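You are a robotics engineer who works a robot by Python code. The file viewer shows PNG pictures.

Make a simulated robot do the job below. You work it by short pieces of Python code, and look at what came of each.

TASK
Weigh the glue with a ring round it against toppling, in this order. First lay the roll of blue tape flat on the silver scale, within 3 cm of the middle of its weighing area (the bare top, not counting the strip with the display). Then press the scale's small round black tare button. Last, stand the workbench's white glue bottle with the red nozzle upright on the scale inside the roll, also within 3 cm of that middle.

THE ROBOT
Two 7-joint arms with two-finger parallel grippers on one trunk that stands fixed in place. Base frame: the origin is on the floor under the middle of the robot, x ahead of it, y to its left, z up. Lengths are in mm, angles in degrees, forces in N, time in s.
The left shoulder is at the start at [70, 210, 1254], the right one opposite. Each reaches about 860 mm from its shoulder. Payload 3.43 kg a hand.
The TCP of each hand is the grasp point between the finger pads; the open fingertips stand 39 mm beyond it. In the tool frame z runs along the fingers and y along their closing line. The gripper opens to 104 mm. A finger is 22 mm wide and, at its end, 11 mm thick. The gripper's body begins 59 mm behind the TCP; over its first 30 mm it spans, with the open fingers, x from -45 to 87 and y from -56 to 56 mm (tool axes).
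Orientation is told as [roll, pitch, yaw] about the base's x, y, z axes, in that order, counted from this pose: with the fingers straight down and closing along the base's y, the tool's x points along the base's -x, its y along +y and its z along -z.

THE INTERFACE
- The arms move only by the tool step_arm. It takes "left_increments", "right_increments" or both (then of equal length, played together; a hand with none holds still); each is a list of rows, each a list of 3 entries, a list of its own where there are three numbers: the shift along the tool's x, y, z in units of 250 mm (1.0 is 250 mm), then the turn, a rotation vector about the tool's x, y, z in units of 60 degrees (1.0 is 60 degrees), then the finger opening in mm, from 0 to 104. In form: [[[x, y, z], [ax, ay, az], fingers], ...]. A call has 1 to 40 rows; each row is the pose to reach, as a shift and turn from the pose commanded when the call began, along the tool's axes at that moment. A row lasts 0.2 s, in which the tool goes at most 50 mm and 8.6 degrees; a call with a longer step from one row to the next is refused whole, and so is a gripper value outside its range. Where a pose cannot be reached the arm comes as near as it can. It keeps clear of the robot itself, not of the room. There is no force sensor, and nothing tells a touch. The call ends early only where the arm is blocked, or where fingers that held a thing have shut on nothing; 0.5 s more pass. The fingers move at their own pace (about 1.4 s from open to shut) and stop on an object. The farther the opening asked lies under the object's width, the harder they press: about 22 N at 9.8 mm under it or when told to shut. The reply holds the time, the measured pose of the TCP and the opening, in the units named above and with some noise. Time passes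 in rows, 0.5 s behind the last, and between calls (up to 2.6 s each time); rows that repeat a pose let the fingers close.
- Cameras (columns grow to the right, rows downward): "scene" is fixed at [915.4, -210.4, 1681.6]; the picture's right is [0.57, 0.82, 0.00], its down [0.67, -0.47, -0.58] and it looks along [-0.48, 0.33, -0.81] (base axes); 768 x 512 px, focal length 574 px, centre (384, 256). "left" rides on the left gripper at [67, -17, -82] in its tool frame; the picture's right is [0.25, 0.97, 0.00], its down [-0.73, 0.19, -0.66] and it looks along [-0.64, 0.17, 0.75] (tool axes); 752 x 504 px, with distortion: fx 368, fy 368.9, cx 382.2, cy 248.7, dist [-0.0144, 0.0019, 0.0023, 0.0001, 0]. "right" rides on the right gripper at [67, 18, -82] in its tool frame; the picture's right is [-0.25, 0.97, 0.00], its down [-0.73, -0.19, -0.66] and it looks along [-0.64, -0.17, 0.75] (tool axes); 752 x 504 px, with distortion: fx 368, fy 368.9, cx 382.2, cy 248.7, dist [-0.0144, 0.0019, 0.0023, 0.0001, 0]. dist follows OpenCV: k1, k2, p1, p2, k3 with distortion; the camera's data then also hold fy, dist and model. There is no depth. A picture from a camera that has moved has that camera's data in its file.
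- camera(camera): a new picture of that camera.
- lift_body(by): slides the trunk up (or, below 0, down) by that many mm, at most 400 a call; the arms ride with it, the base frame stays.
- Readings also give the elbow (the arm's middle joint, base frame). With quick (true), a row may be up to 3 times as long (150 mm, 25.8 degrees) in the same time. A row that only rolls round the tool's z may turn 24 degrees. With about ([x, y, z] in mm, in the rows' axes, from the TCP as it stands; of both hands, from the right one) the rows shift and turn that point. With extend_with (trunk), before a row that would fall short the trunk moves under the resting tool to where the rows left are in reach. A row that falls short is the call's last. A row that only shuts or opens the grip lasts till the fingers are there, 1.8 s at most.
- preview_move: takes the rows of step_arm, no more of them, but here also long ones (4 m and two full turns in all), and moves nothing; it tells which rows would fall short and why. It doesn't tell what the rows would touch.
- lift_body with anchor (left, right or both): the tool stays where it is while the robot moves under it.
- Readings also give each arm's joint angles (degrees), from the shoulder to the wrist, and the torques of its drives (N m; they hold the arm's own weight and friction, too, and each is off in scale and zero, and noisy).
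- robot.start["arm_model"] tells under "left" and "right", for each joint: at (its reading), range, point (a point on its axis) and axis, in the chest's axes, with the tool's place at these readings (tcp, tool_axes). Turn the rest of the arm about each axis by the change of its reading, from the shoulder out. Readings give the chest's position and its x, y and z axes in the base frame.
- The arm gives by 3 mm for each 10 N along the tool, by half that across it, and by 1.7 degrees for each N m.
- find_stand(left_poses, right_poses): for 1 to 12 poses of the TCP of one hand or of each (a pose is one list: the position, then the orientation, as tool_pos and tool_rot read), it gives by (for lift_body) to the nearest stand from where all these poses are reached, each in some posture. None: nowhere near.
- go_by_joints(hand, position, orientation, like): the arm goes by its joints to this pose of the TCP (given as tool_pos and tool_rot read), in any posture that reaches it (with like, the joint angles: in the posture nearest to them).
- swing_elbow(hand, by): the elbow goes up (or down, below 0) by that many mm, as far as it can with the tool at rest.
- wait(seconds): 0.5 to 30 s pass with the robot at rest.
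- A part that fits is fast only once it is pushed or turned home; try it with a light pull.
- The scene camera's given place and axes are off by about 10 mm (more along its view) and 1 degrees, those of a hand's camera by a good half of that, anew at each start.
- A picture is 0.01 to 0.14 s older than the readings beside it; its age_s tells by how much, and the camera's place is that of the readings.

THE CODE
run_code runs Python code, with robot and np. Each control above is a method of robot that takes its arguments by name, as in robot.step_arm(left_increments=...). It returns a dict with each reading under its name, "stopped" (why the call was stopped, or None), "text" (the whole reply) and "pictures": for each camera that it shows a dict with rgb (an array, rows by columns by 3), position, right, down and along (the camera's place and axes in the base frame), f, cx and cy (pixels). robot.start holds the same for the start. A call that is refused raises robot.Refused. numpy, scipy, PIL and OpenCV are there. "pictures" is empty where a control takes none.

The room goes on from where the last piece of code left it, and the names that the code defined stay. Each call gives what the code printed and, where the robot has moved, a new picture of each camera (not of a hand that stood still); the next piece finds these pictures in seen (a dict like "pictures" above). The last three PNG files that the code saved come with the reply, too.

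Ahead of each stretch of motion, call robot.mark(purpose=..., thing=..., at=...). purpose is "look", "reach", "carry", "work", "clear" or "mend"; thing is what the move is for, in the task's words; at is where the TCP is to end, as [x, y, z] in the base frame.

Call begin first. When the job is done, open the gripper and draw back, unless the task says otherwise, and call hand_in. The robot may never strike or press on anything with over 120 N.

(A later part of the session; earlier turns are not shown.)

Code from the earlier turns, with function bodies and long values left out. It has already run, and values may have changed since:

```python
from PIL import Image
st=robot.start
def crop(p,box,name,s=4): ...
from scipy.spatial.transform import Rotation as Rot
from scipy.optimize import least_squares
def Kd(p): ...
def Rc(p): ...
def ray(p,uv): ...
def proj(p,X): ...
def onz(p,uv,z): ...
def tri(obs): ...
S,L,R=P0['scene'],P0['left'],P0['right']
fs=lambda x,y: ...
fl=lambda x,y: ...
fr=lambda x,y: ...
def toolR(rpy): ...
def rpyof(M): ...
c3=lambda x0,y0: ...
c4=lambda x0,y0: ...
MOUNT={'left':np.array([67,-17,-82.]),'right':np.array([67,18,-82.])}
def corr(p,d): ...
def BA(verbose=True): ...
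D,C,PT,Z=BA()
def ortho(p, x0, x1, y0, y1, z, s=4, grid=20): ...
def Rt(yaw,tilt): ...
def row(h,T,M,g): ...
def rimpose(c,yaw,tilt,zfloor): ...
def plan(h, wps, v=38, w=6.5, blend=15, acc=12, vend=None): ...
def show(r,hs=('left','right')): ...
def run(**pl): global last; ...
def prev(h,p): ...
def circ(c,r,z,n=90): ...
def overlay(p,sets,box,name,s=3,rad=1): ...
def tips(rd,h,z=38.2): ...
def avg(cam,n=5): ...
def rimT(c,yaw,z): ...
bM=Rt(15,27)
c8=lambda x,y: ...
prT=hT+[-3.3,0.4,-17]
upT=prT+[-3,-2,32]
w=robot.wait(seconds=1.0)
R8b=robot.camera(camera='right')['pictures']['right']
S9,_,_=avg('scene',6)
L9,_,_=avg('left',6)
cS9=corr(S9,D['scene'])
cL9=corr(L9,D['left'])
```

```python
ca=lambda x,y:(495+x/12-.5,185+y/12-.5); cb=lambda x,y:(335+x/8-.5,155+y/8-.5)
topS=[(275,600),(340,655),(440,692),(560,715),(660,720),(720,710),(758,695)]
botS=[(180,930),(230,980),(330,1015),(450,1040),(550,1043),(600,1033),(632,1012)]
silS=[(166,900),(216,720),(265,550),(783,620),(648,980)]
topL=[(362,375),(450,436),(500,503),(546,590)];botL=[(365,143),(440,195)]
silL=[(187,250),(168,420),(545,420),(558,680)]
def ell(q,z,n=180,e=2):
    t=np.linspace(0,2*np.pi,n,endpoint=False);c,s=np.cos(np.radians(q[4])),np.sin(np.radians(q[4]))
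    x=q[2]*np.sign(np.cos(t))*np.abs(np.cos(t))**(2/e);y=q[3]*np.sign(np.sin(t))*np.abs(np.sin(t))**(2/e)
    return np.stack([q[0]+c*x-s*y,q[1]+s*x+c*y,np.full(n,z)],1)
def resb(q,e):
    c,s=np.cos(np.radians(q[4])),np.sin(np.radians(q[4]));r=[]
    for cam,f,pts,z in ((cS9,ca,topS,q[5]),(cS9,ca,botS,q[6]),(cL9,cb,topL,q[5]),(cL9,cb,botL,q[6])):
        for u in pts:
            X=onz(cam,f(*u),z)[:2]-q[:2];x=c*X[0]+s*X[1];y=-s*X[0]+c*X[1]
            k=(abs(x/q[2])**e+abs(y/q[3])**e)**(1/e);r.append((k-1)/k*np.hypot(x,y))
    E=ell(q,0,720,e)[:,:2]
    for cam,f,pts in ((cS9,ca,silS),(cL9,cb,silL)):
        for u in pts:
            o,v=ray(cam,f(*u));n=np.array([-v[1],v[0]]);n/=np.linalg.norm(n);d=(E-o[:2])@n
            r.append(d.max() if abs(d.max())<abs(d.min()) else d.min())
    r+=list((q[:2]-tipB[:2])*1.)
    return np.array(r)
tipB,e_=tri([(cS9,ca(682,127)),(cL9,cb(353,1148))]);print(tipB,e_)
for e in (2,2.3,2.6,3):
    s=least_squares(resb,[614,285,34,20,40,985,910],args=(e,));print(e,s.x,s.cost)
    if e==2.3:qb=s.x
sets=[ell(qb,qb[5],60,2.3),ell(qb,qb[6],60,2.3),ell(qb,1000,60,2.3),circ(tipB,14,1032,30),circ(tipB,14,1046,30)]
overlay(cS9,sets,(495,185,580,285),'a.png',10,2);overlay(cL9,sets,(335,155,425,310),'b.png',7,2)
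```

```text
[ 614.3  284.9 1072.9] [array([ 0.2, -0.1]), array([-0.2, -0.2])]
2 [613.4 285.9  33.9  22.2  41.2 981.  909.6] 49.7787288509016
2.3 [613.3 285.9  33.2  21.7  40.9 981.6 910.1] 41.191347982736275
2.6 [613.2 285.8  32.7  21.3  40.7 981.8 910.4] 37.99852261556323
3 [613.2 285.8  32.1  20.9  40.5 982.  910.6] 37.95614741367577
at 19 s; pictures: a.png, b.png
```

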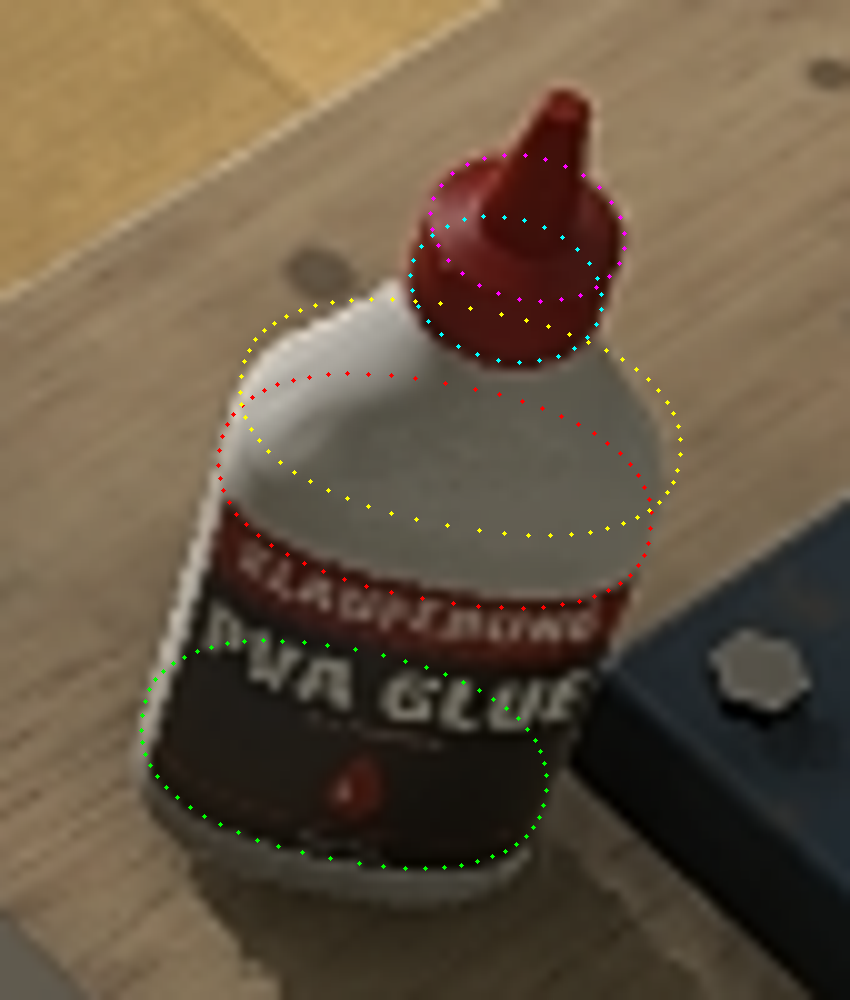

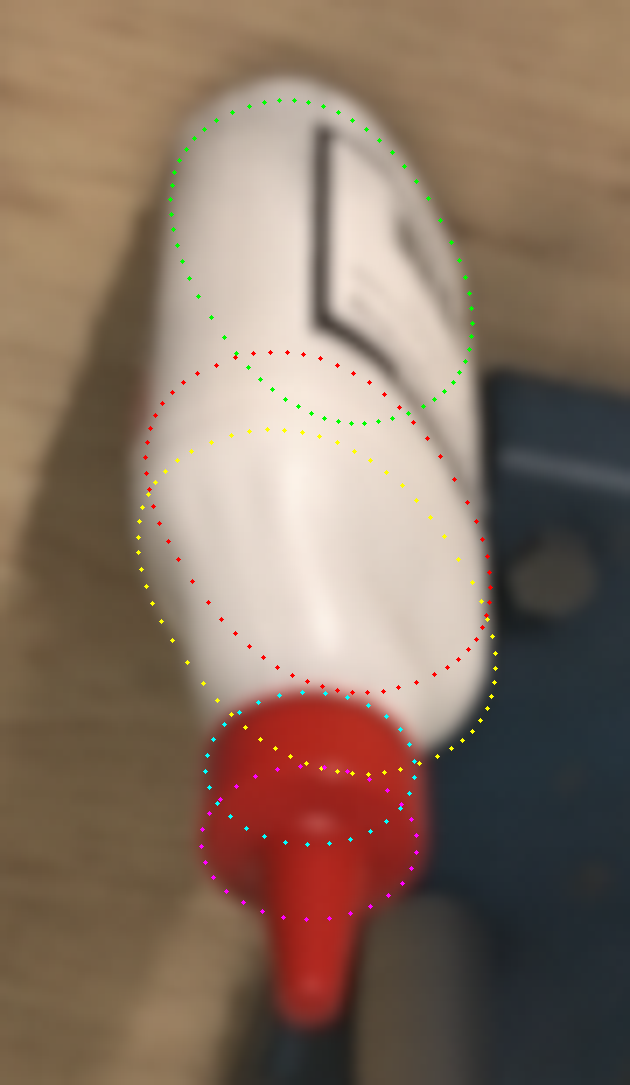

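```python
bc=np.array([613.7,285.4]);rc=np.array([690.3,129.8])
def bpose(c,z,yaw,tilt):
    M=Rt(yaw,tilt);return np.array([c[0],c[1],z])-6*M[:,2],M
rT,rM=np.array([570,-130,1080.]),Rt(40,15)
for tilt in (50,55,62):
  for y2 in (39,20,0):
    a,aM=bpose(bc,978,39,tilt);b,bM2=bpose(rc,996.4,y2,tilt)
    Lp=[(a-aM[:,2]*95,aM,80),(a,aM,80),(a+[0,0,70],aM,80),(b+[0,0,50],bM2,80),(b,bM2,80),(b-bM2[:,2]*100,bM2,80)]
    r=robot.preview_move(left_increments=[row('left',*q) for q in Lp],right_increments=[row('right',rT,rM,104)]*len(Lp))
    print(tilt,y2,r['text'])
print(r.keys())
```

```text
50 39 left hand would fall short: row 1, 2, 3, 4, 5, 6 (row 1: joint 5, 7 at its end (1 is at the shoulder); short by 140.0 mm and 47.0 degrees; the last pose is in reach with the trunk moved by -150.0 mm; with extend_with the robot looks for a place from which the rows are in reach)
50 20 left hand would fall short: row 1, 2, 3, 4, 5, 6 (row 1: joint 5, 7 at its end (1 is at the shoulder); short by 140.0 mm and 47.0 degrees; the last pose is in reach with the trunk moved by -250.0 mm; with extend_with the robot looks for a place from which the rows are in reach)
50 0 left hand would fall short: row 1, 2, 3, 4 (row 1: joint 5, 7 at its end (1 is at the shoulder); short by 140.0 mm and 47.0 degrees; the last pose is in reach with the trunk moved by -150.0 mm; with extend_with the robot looks for a place from which the rows are in reach)
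55 39 left hand would fall short: row 1, 2, 3, 4, 5, 6 (row 1: joint 5, 7 at its end (1 is at the shoulder); short by 146.0 mm and 51.0 degrees; the last pose is in reach with the trunk moved by -200.0 mm; with extend_with the robot looks for a place from which the rows are in reach)
55 20 left hand would fall short: row 1, 2, 3, 4, 5, 6 (row 1: joint 5, 7 at its end (1 is at the shoulder); short by 146.0 mm and 51.0 degrees; the last pose is in reach with the trunk moved by -250.0 mm; with extend_with the robot looks for a place from which the rows are in reach)
55 0 left hand would fall short: row 1, 2, 3, 4 (row 1: joint 5, 7 at its end (1 is at the shoulder); short by 146.0 mm and 51.0 degrees; the last pose is in reach with the trunk moved by 50.0 mm; with extend_with the robot looks for a place from which the rows are in reach)
62 39 left hand would fall short: row 1, 2, 3, 4, 5, 6 (row 1: joint 5, 7 at its end (1 is at the shoulder); short by 156.0 mm and 57.0 degrees; the last pose is in reach with the trunk moved by -500.0 mm; with extend_with the robot looks for a place from which the rows are in reach)
62 20 left hand would fall short: row 1, 2, 3, 4, 5, 6 (row 1: joint 5, 7 at its end (1 is at the shoulder); short by 156.0 mm and 57.0 degrees; the last pose is in reach with the trunk moved by -300.0 mm; with extend_with the robot looks for a place from which the rows are in reach)
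62 0 left hand would fall short: row 1, 2, 3, 4, 5, 6 (row 1: joint 5, 7 at its end (1 is at the shoulder); short by 156.0 mm and 57.0 degrees; the last pose is in reach with the trunk moved by 50.0 mm; with extend_with the robot looks for a place from which the rows are in reach)
dict_keys(['stopped', 'text', 'left hand would fall short', 'pictures'])
at 19 s; pictures: scene
```

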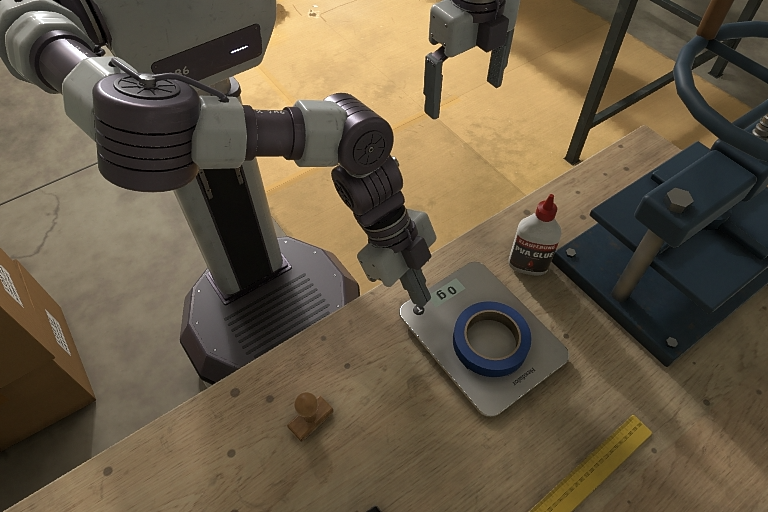

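```python
AM=st['arm_model']
CP=np.array(w['chest position']);CA=np.array(w['chest axes']).T
def fk(h,q,dz=0):
    m=AM[h];Rm=np.eye(3);t=np.zeros(3);pts=[]
    for i in range(7):
        p=np.array(m['point'][i]);ax=np.array(m['axis'][i]);ax/=np.linalg.norm(ax)
        pts.append(Rm@p+t)
        Ri=Rot.from_rotvec(ax*np.radians(q[i]-m['at'][i])).as_matrix()
        t=t+Rm@(p-Ri@p);Rm=Rm@Ri
    o=CP+[0,0,dz]
    return o+CA@(Rm@np.array(m['tcp'])+t),CA@Rm@np.array(m['tool_axes']).T,o+np.array(pts)@CA.T
for h in ('left','right'):
    T,M,pts=fk(h,w[h+'_joint angles']);print(h,T,rpyof(M),w[h+'_tool_pos'],pts[3],pts[5])
def ik(h,T,M,q0,dz=0):
    lo,hi=np.array(AM[h]['range']).T
    def f(q):
        a,b,_=fk(h,q,dz);m=np.maximum(0,12-np.minimum(q-lo,hi-q))
        return np.r_[a-T,5*np.degrees(Rot.from_matrix(b.T@M).as_rotvec()),.02*(q-q0),.1*m]
    s=least_squares(f,np.clip(q0,lo+.1,hi-.1),bounds=(lo,hi));return s.x,np.linalg.norm(s.fun[:6])
lT,lM=np.array([400,440,1230.]),Rt(0,0)
for tilt in (50,58):
  for y2 in (39,):
    a,aM=bpose(bc,978,39,tilt);b,bM2=bpose(rc,996.4,y2,tilt)
    Lp=[(a-aM[:,2]*95,aM,80),(a,aM,80),(a+[0,0,70],aM,80),(b+[0,0,50],bM2,80),(b,bM2,80),(b-bM2[:,2]*100,bM2,80)]
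    q=np.array(w['right_joint angles'])
    for T,M,g in Lp:
        q,e=ik('right',T,M,q);pts=fk('right',q)[2];print(T,q,round(e,1),pts[3],pts[4],pts[5])
    r=robot.preview_move(right_increments=[row('right',*q) for q in Lp],left_increments=[row('left',lT,lM,104)]*len(Lp))
    print(tilt,y2,r['text'])
    print(' left still:',prev('right',Lp))
```

```text
left [ 448.7  245.3 1201.7] [-0.  -0.1  0. ] [452.3, 247.0, 1198.9] [ 279.1  411.1 1464.2] [ 448.4  245.5 1401.2]
right [577.4  75.8 974.9] [ -0.  -27.5  15. ] [581.2, 75.9, 971.8] [ 422.  -164.2 1299.5] [ 488.3   52.1 1151.9]
[ 553.6  236.7 1042.9] [ 101.2  -11.8 -110.1   86.   -41.3  -30.3  144.7] 0.0 [ 408.4 -107.4 1311.3] [ 425.4  104.5 1237. ] [ 434.7  140.5 1171.1]
[610.1 282.5 981.9] [  84.9  -18.8 -105.1   57.2  -33.9  -25.8  119. ] 0.0 [ 395.9  -66.  1218.2] [ 476.9  137.5 1166.1] [ 491.3  186.3 1110. ]
[ 610.1  282.5 1051.9] [ 89.  -17.1 -93.3  60.3 -44.  -28.  117.6] 0.0 [ 401.5  -74.6 1247.6] [ 479.5  136.3 1235.6] [ 491.3  186.3 1180. ]
[ 686.7  126.9 1050.3] [ 89.2   5.3 -94.4  71.4 -38.9 -20.  108.8] 0.0 [ 427.4 -210.3 1248. ] [ 545.1  -19.2 1230.5] [ 567.9   30.7 1178.4]
[ 686.7  126.9 1000.3] [ 84.5   4.7 -97.5  69.2 -32.9 -20.9 105.3] 0.0 [ 425.4 -207.2 1217. ] [ 545.8  -20.7 1179.3] [ 567.9   30.7 1128.4]
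[ 627.2   78.7 1064.5] [ 91.6  16.3 -94.   94.3 -43.9 -27.9 118.4] 0.0 [ 420.3 -278.5 1262.6] [ 496.6  -67.1 1248.6] [ 508.4  -17.5 1192.7]
50 39 left hand would fall short: row 1, 2, 3, 4, 5, 6 (row 1: joint 3, 5 at its end (1 is at the shoulder); short by 48.0 mm and 0.0 degrees; another posture of the arm reaches the last pose; with extend_with the robot looks for a place from which the rows are in reach)
 left still: right hand would fall short: row 1, 2, 3, 4 (row 1: the arm would meet the other arm; short by 22.0 mm and 4.0 degrees; another posture of the arm reaches the last pose; with extend_with the robot looks for a place from which the rows are in reach)
[ 547.1  231.5 1031.5] [ 101.   -11.1 -117.4   92.2  -30.5  -41.7  145.1] 0.0 [ 410.7 -113.  1306.9] [ 413.4   86.2 1202.1] [ 415.6  125.  1137.2]
[609.7 282.2 981.2] [  85.   -16.5 -112.2   63.7  -22.   -32.3  120.5] 0.0 [ 401.3  -80.1 1214.8] [ 466.4  121.3 1138.1] [ 478.2  175.7 1086.8]
[ 609.7  282.2 1051.2] [  89.1  -14.  -100.4   68.3  -32.5  -33.9  119.4] 0.0 [ 408.4  -93.3 1244.3] [ 468.5  120.6 1207.7] [ 478.2  175.7 1156.8]
[ 686.3  126.6 1049.6] [  90.3    8.1 -103.5   77.8  -24.1  -24.1  110.4] 0.0 [ 426.8 -228.6 1250. ] [ 531.9  -35.6 1201. ] [ 554.8   20.1 1155.2]
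[686.3 126.6 999.6] [  85.4    7.1 -106.7   74.7  -17.7  -24.5  106.6] 0.0 [ 425.2 -222.9 1217.9] [ 532.   -37.  1149.3] [ 554.8   20.1 1105.2]
[ 620.4   73.2 1052.6] [  92.4   19.6 -104.9  100.6  -25.4  -34.6  114.9] 0.0 [ 415.5 -299.3 1261.9] [ 479.8  -90.7 1206.6] [ 488.9  -33.2 1158.2]
58 39 left hand would fall short: row 1, 2, 3, 4, 5, 6 (row 1: joint 3, 5 at its end (1 is at the shoulder); short by 48.0 mm and 0.0 degrees; another posture of the arm reaches the last pose; with extend_with the robot looks for a place from which the rows are in reach)
 left still: right hand would fall short: row 3, 4 (row 3: the arm would meet the other arm; short by 36.0 mm and 0.0 degrees; another posture of the arm reaches the last pose; with extend_with the robot looks for a place from which the rows are in reach)
at 19 s; pictures: scene
```

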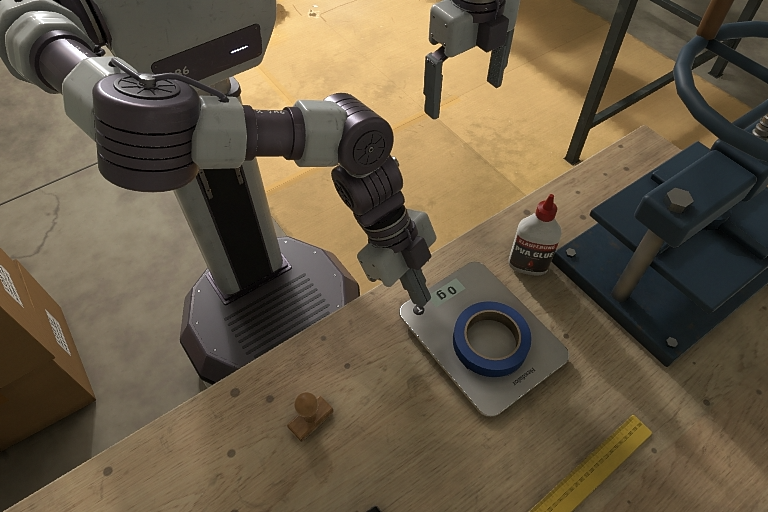

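```python
YAW,TILT=39,55
aT,aM=bpose(bc,977,YAW,TILT);plT,plM=bpose(rc,977+18.4,YAW,TILT)
f39=np.array([np.cos(np.radians(YAW)),np.sin(np.radians(YAW)),0])
preB=aT-72*f39+[0,0,22]
pr=plan('right',[(preB-22*f39+[0,-12,4],Rt(YAW,TILT),76),(preB,aM,80)],v=32,w=6.5,acc=10,vend=7,blend=14)
def handpts(T,M,g):
    tip=20+19*min(g,104)/104+3
    F=np.array([[x,s*(g/2+y),z] for x in (-11,0,11) for s in (-1,1) for y in (0,7,14) for z in np.linspace(-59,tip,14)])
    Bd=np.array([[x,y,z] for x in np.linspace(-45,87,12) for y in np.linspace(-56,56,9) for z in (-59,-89)])
    return T+F@M.T,T+Bd@M.T
prof=[(z,1.0) for z in range(900,1001,10)]+[(1010,.9),(1020,.7)]
BOT=np.vstack([ell([*bc,33.5*k,max(22*k,15),40],z,40,2.3) for z,k in prof]+[circ(bc,15,z,20) for z in (1030,1038,1046)]+[circ(bc,6,z,10) for z in (1055,1065,1074)])
from scipy.spatial.distance import cdist
for T,M,g in pr+[(aT,aM,80)]:
    F,Bd=handpts(T,M,g);print(T,rpyof(M),round(g),'finger-bottle',round(cdist(F,BOT).min()),'body-bottle',round(cdist(Bd,BOT).min()),'low',round(F[:,2].min()),round(Bd[:,2].min()))
rest=[(aT,aM,80),(aT+[0,0,70],aM,80),(plT+[0,0,50],plM,80),(plT,plM,80)]
for lT,lM in [(np.array([450,390,1195.]),Rt(-25,0)),(np.array([440,380,1185.]),Rt(-20,5))]:
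    pl=plan('left',[(lT,lM,104)],v=32,acc=12)
    n=len(pr)+len(rest)
    print(len(pl),robot.preview_move(right_increments=[row('right',*q) for q in pr+rest],left_increments=[row('left',*q) for q in pl+[pl[-1]]*(n-len(pl))])['text'])
```

```text
[579.   79.7 971.1] [  0.2 -27.8  15.6] 2 finger-bottle 157 body-bottle 130 low 945 982
[575.6  90.2 973.9] [  0.6 -30.   17.2] 8 finger-bottle 143 body-bottle 125 low 947 981
[570.1 107.3 978.5] [  1.3 -33.5  19.9] 18 finger-bottle 121 body-bottle 117 low 950 979
[563.  129.4 984.5] [  1.8 -38.1  23.4] 30 finger-bottle 93 body-bottle 112 low 955 976
[555.8 151.9 990.5] [  2.  -42.7  27.2] 43 finger-bottle 69 body-bottle 112 low 960 973
[548.6 174.4 996.5] [  1.7 -47.4  31.3] 55 finger-bottle 51 body-bottle 115 low 965 971
[ 542.2  195.5 1002.1] [  1.  -51.7  35.4] 67 finger-bottle 43 body-bottle 118 low 971 970
[ 541.4  212.6 1004.6] [  0.3 -54.2  38.1] 75 finger-bottle 38 body-bottle 113 low 974 968
[ 546.9  225.6 1004. ] [  0.  -54.9  38.9] 78 finger-bottle 32 body-bottle 101 low 974 967
[ 551.9  233.8 1002.9] [  0. -55.  39.] 79 finger-bottle 29 body-bottle 92 low 972 966
[ 553.9  237.  1002.4] [  0. -55.  39.] 80 finger-bottle 28 body-bottle 89 low 972 965
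[609.9 282.3 980.4] [  0. -55.  39.] 80 finger-bottle 18 body-bottle 14 low 950 943
8 every row is in reach
7 every row is in reach
at 19 s; pictures: scene
```

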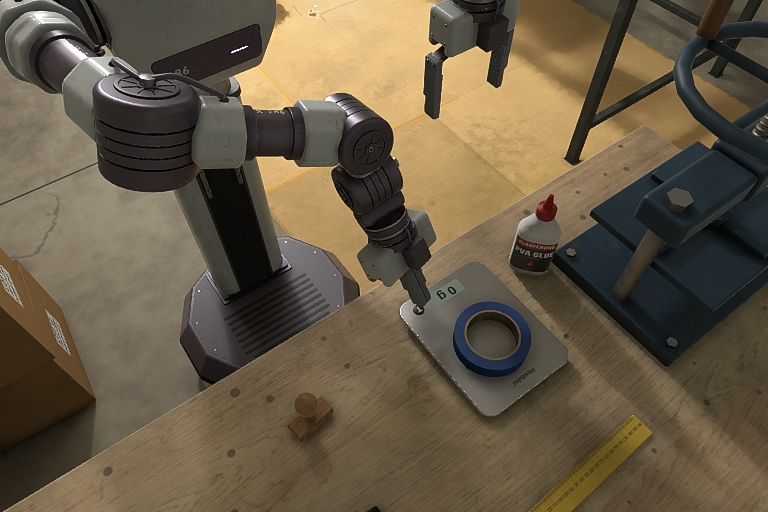

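```python
lT,lM=np.array([450,390,1190.]),Rt(-42,0)
pl=plan('left',[(lT,lM,104)],v=32,w=7,acc=12)
n=len(pr)+len(rest)
tx=robot.preview_move(right_increments=[row('right',*q) for q in pr+rest],left_increments=[row('left',*q) for q in pl+[pl[-1]]*(n-len(pl))])['text'];print(len(pl),tx)
if tx.startswith('every row'):
    robot.mark(purpose='reach',thing='white glue bottle with the red nozzle',at=list(map(float,aT)))
    r10=run(right=pr,left=pl)
```

```text
9 every row is in reach
right cmd [ 553.9  237.  1002.4] [  0. -55.  39.] rows 11
left cmd [ 450.  390. 1190.] [  0.   0. -42.] rows 11
t 22.4 stopped None chest [5.2, 1.4, 1253.5]
right [553.6, 236.0, 1005.1] [0.0, -55.0, 38.9] 80.7 [94.6, -10.4, -112.8, 87.8, -33.4, -40.8, 138.4] [19.07, 1.1, 7.74, -1.66, 1.07, -0.81, 0.05] [416.3, -117.1, 1270.0]
left [448.3, 390.2, 1190.9] [0.0, -0.3, -41.9] 103.9 [150.9, 47.1, -143.0, 101.9, -80.8, 35.3, 87.3] [13.95, -10.99, 6.27, -4.33, -0.28, 0.32, -0.11] [213.9, 456.7, 1463.5]
at 22 s; pictures: scene, right, left
```

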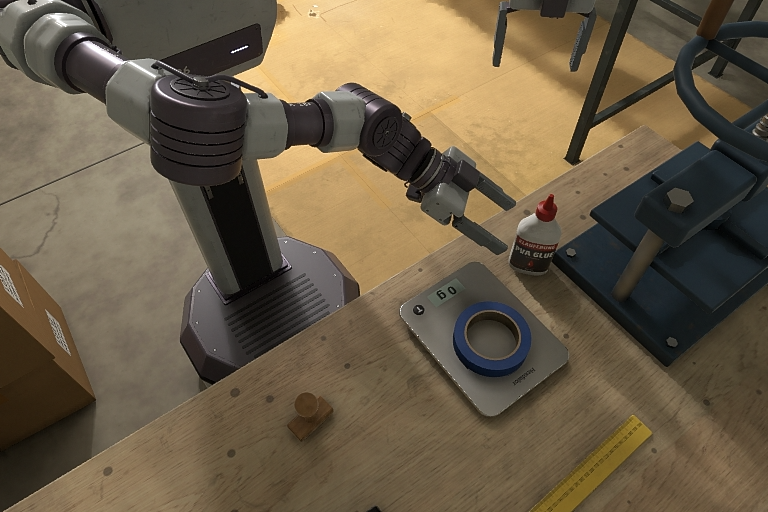

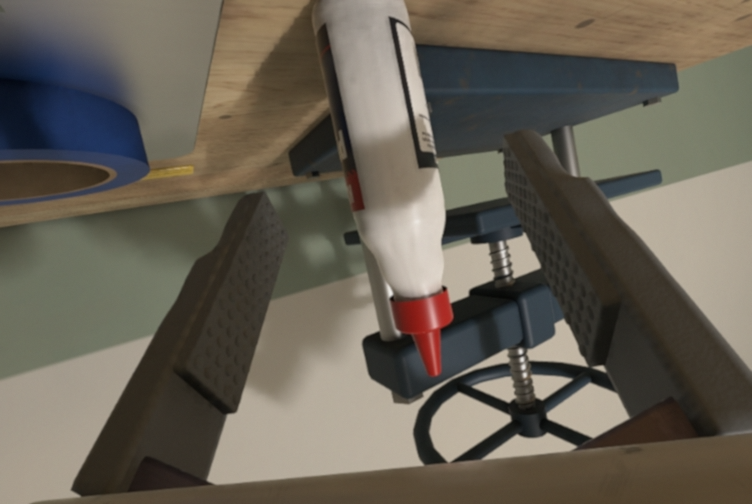

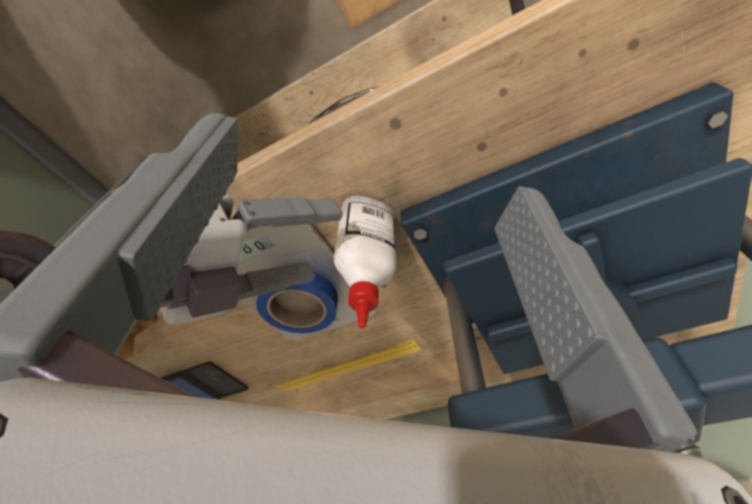

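```python
R10,L10=seen['right'],seen['left'];cR10=corr(R10,D['right']);cL10=corr(L10,D['left'])
q_=[*bc,33.2,21.7,40]
sets=[ell(q_,981.6,60,2.3),ell(q_,910,60,2.3),np.array([[*bc,z] for z in np.linspace(898.5,1073,15)]),circ(bc,14.5,1032,30),circ(bc,14.5,1046,30),circ(rc,41,941.3)]
overlay(cR10,sets,(280,0,500,390),'a.png',3,2);overlay(cL10,sets,(245,180,415,345),'b.png',7,2)
```

```text
at 22 s; pictures: a.png, b.png
```

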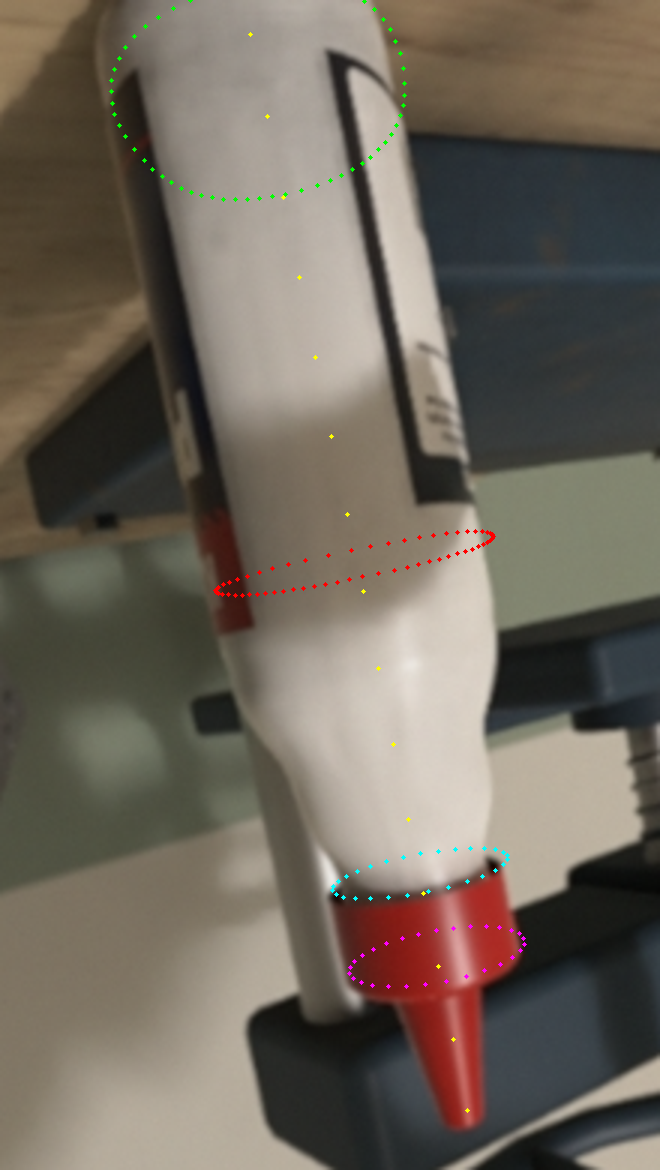

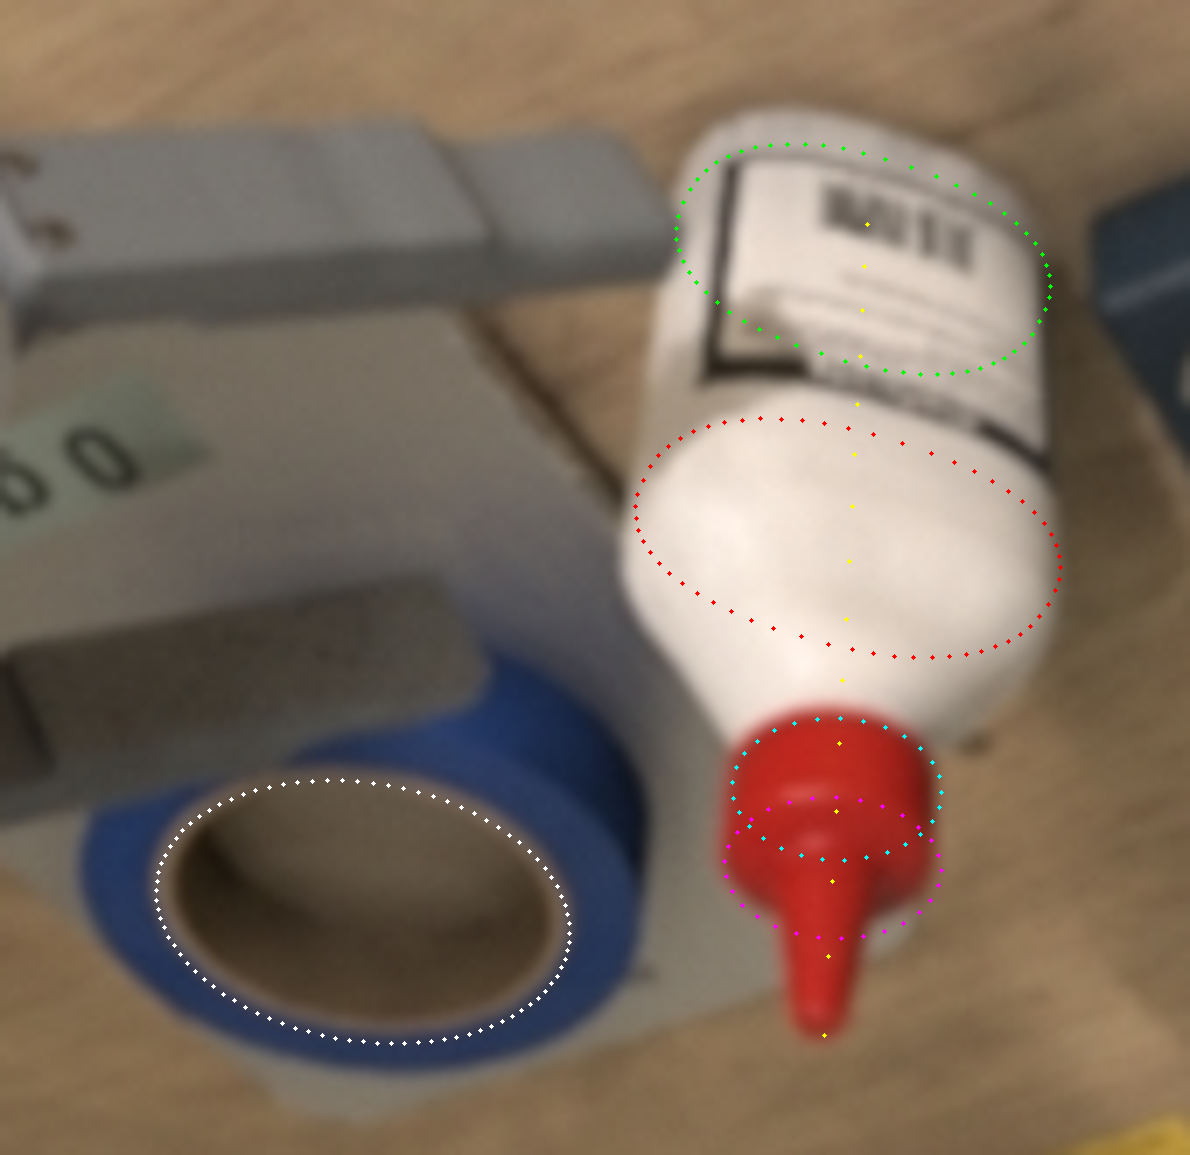

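```python
cr=c3(280,0);cl7=lambda x,y:(245+x/7-.5,180+y/7-.5)
def resb(q,e):
    c,s=np.cos(np.radians(q[4])),np.sin(np.radians(q[4]));r=[]
    for cam,f,pts,z in ((cS9,ca,topS,q[5]),(cS9,ca,botS,q[6]),(cL9,cb,topL,q[7]),(cL9,cb,botL,q[8]),(cL10,cl7,[(707,383),(800,380),(900,403),(990,445),(1045,472)],q[9])):
        for u in pts:
            X=onz(cam,f(*u),z)[:2]-q[:2];x=c*X[0]+s*X[1];y=-s*X[0]+c*X[1]
            k=(abs(x/q[2])**e+abs(y/q[3])**e)**(1/e);r.append((k-1)/k*np.hypot(x,y))
    E=ell(q,0,720,e)[:,:2]
    for cam,f,pts in ((cS9,ca,silS),(cL9,cb,silL),(cR10,cr,[(115,160),(160,370),(200,550),(412,150),(445,340),(474,500)])):
        for u in pts:
            o,v=ray(cam,f(*u));n=np.array([-v[1],v[0]]);n/=np.linalg.norm(n);d=(E-o[:2])@n
            r.append(d.max() if abs(d.max())<abs(d.min()) else d.min())
    r+=list((q[:2]-tipB[:2])*1.)
    return np.array(r)
for e in (2,2.3,2.6,3):
    s=least_squares(resb,[614,285,34,20,40,985,910,975,915,975],args=(e,));print(e,s.x,s.cost)
print(tri([(cS9,ca(682,127)),(cL9,cb(353,1148)),(cR10,cr(465,1122))]))
M10=toolR(r10['right_tool_rot']);print('T from cam',R10['position']-M10@MOUNT['right'],'cmd',preB)
```

```text
2 [614.7 284.9  34.   21.7  43.3 984.3 910.3 970.2 911.1 969.7] 17.73894125187043
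2.3 [614.4 285.   33.3  21.4  42.3 984.5 910.5 971.8 913.3 970.6] 8.26672458733946
2.6 [614.2 285.   32.7  21.1  41.6 984.6 910.6 972.9 915.  971.3] 4.6368748972171945
3 [613.9 285.1  32.1  20.8  41.  984.7 910.7 974.  916.5 971.9] 4.274609526053024
(array([ 614. ,  284.6, 1073.9]), [array([-0.1, -0.6]), array([-0.5,  0.3]), array([-0.5, -1.6])])
T from cam [ 553.6  236.6 1004.3] cmd [ 553.9  237.  1002.4]
at 22 s; pictures: none, as the robot has not moved
```

```python
YAW=41.5;bc=np.array([614.3,285.1])
aT,aM=bpose(bc,973,YAW,TILT);plT,plM=bpose(rc,973+18.4,YAW,TILT)
F,Bd=handpts(aT+[0,0,2],aM,62);print('finger-bottle',cdist(F,BOT).min(),'body-bottle',cdist(Bd,BOT).min(),Bd[:,2].min())
p=plan('right',[(aT,aM,64)],v=22,acc=9,vend=5)
tx=prev('right',p+[(aT+[0,0,70],aM,34),(plT+[0,0,50],plM,34),(plT,plM,34)]);print(tx)
if tx.startswith('every row'):
    robot.mark(purpose='reach',thing='white glue bottle with the red nozzle',at=list(map(float,aT)))
    r11=run(right=p+[(aT,aM,33.5)])
```

```text
finger-bottle 8.47326823983231 body-bottle 12.69146004712847 941.0162405096758
every row is in reach
right cmd [610.6 281.8 976.4] [  0.  -55.   41.5] rows 8
t 24.8 stopped None chest [5.2, 2.2, 1254.7]
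right [611.7, 282.1, 977.2] [0.0, -54.8, 41.5] 41.5 [87.7, -17.1, -114.2, 63.1, -23.9, -26.4, 123.1] [19.98, -0.34, 6.9, -2.33, 1.4, -0.65, 0.07] [400.6, -77.8, 1229.1]
at 25 s; pictures: scene, right
```

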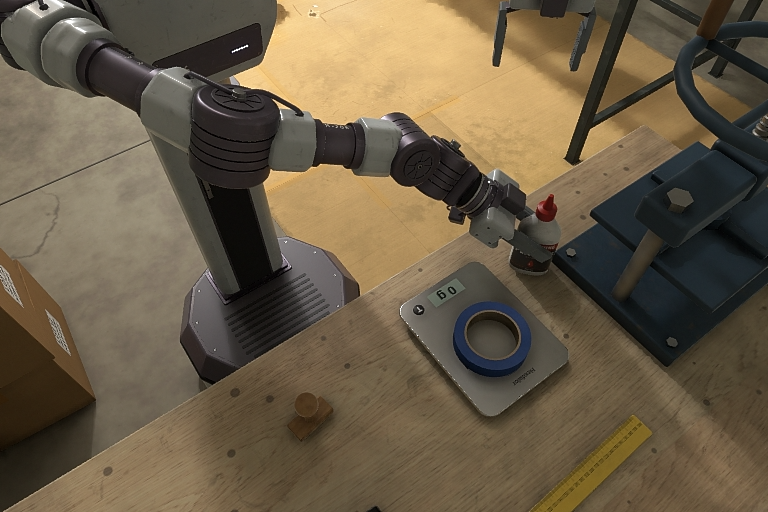

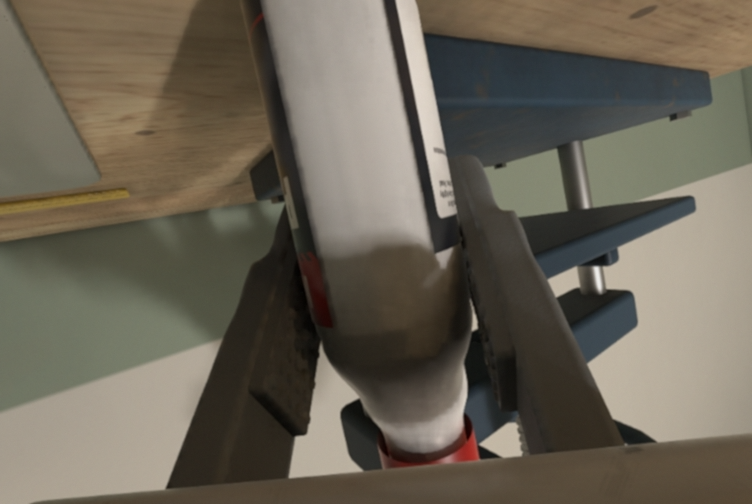

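```python
R11,S11=seen['right'],seen['scene']
hov=plT+[0,0,35]
p=plan('right',[(aT+[-4,-6,66],aM,33.5),(plT+[0,0,54],plM,33.5),(hov,plM,33.5)],v=27,acc=7,vend=5,blend=10)
print(np.array([q[0]-aT+[*bc,898.5] for q in p]))
robot.mark(purpose='carry',thing='white glue bottle with the red nozzle',at=list(map(float,plT)))
r12=run(right=p)
S12,_,_=avg('scene',4);L12,_,_=avg('left',4);R12,_,_=avg('right',2)
cS12,cL12,cR12=corr(S12,D['scene']),corr(L12,D['left']),corr(R12,D['right'])
dz=18.4+35;q_=[*rc,32.7,21.1,41.6]
sets=[ell(q_,984.6+dz,60,2.6),ell(q_,910.6+dz,60,2.6),np.array([[*rc,1073+dz]]),circ(rc,14.5,1032+dz,30),circ(rc,56,941.3),circ(rc,41,941.3)]
overlay(cS12,sets,(440,240,560,385),'a.png',8,2);overlay(cL12,sets,(230,260,360,410),'b.png',7,2)
```

```text
[[614.  284.7 902.7]
 [613.4 283.7 913.7]
 [612.3 282.1 931.4]
 [611.4 279.1 954.8]
 [618.8 263.2 965. ]
 [631.3 239.9 966.2]
 [643.9 216.4 967.2]
 [656.5 192.9 968.2]
 [668.9 169.7 969.2]
 [679.6 149.8 970. ]
 [687.  135.9 968.7]
 [689.7 130.9 961.8]
 [690.2 130.  954.9]
 [690.3 129.8 951.9]]
right cmd [ 686.6  126.5 1029.8] [  0.  -55.   41.5] rows 14
t 27.9 stopped None chest [6.0, 2.4, 1253.4]
right [686.3, 126.1, 1033.2] [-0.1, -54.8, 41.7] 41.5 [95.1, 5.9, -113.3, 76.7, -20.8, -17.6, 116.4] [23.64, 1.2, 8.81, -2.62, 2.17, -0.8, 0.03] [428.7, -218.5, 1275.3]
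at 28 s; pictures: scene, right, a.png, b.png
```

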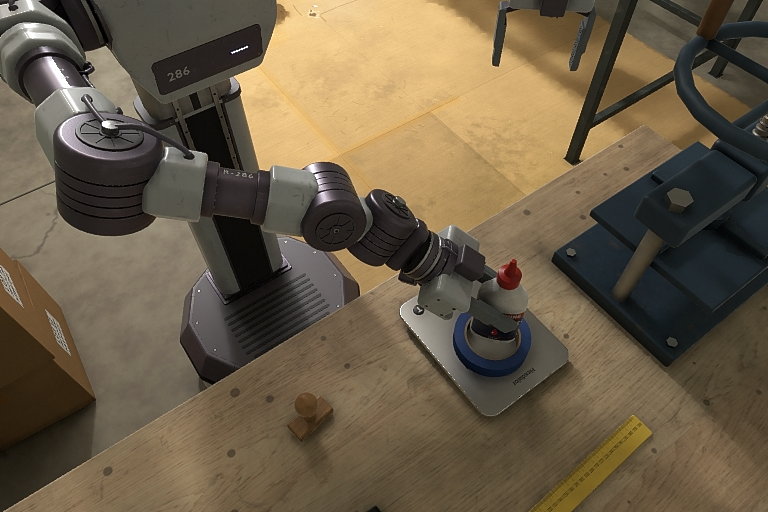

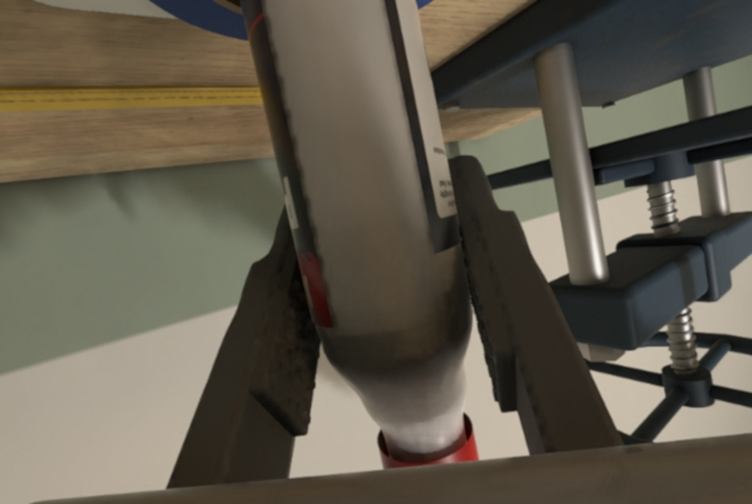

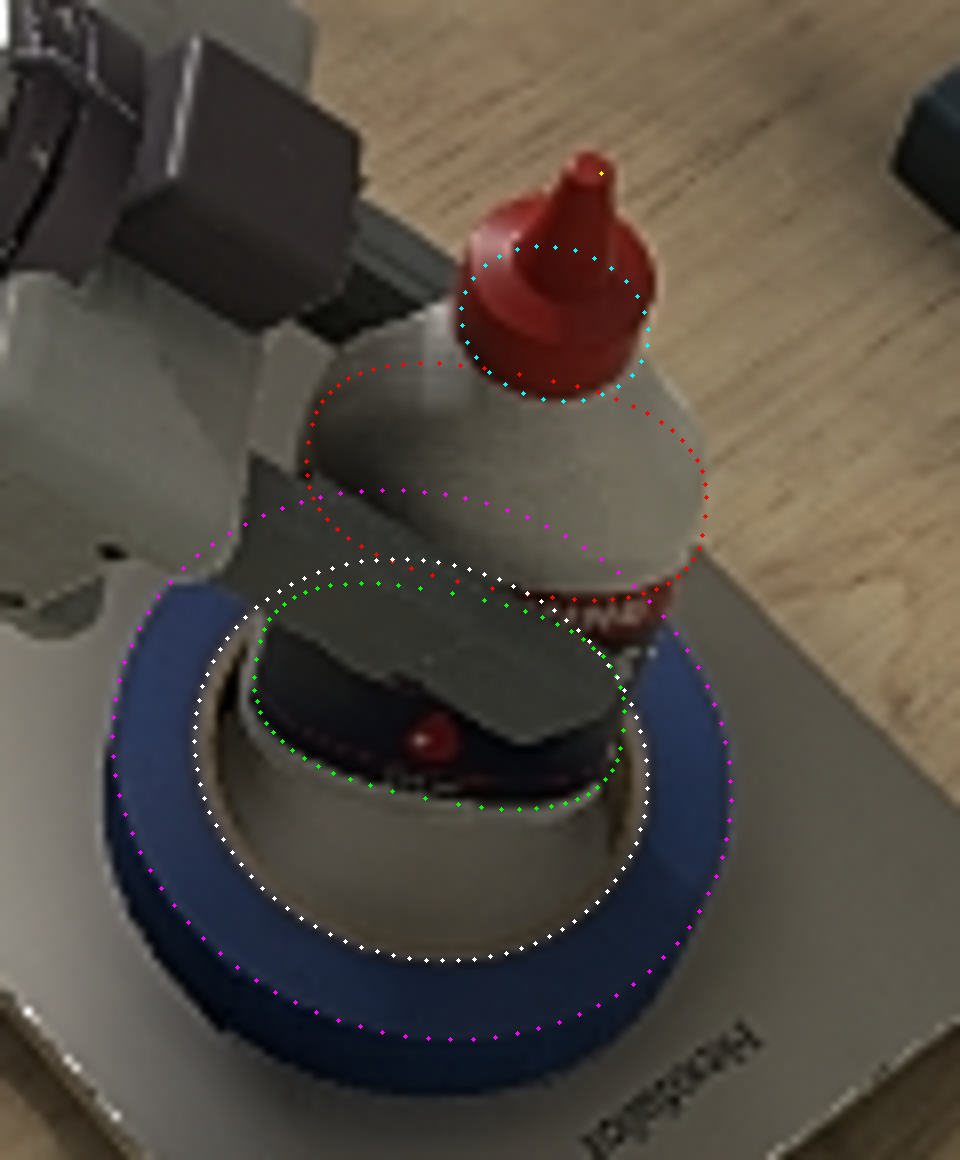

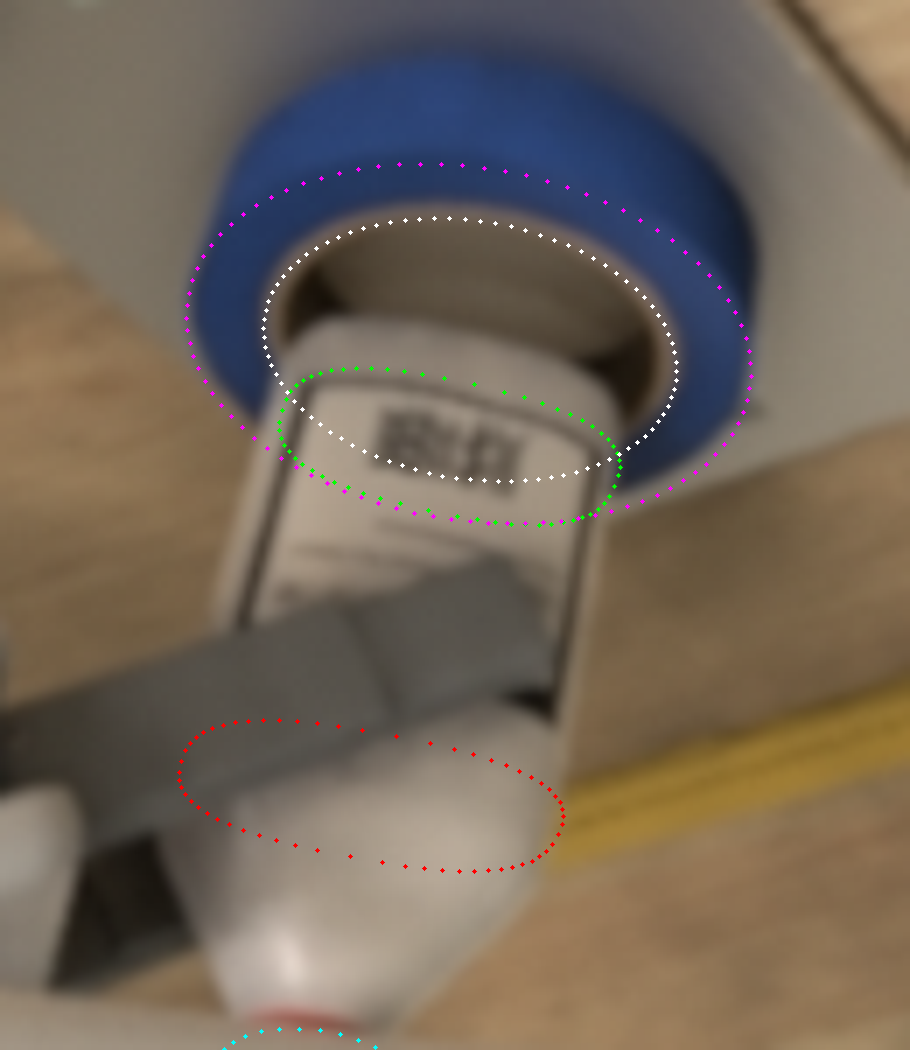

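```python
print(R12['position']-R11['position'],hov-aT)
fY=np.array([np.cos(np.radians(YAW)),np.sin(np.radians(YAW)),0])
dn=plT+1.3*fY+[0,0,-2]
p=plan('right',[(hov+1.3*fY+[0,0,-9],plM,33.5),(dn,plM,33.5)],v=9,acc=5,vend=2,blend=2)
r13=run(right=p)
S13,_,_=avg('scene',4);L13,_,_=avg('left',4);R13,_,_=avg('right',2)
print(R13['position']-R11['position'])
cS13,cL13=corr(S13,D['scene']),corr(L13,D['left'])
dz=18.4
sets=[ell(q_,984.6+dz,60,2.6),ell(q_,910.6+dz,60,2.6),np.array([[*rc,1073+dz]]),circ(rc,14.5,1032+dz,30),circ(rc,56,941.3),circ(rc,41,941.3)]
overlay(cS13,sets,(440,240,560,385),'a.png',8,2);overlay(cL13,sets,(200,220,380,410),'b.png',6,1)
```

```text
[  75.5 -156.3   53.7] [  76.  -155.3   53.4]
right cmd [687.6 127.4 992.8] [  0.  -55.   41.5] rows 7
t 29.8 stopped None chest [4.5, 2.5, 1250.7]
right [689.0, 125.7, 996.5] [0.0, -55.0, 41.6] 41.5 [91.6, 4.8, -115.7, 73.8, -16.6, -18.0, 114.3] [20.2, -0.29, 6.22, -1.48, 0.65, 0.07, 0.11] [424.2, -213.6, 1248.9]
[  77.4 -156.8   19. ]
at 30 s; pictures: scene, right, a.png, b.png
```

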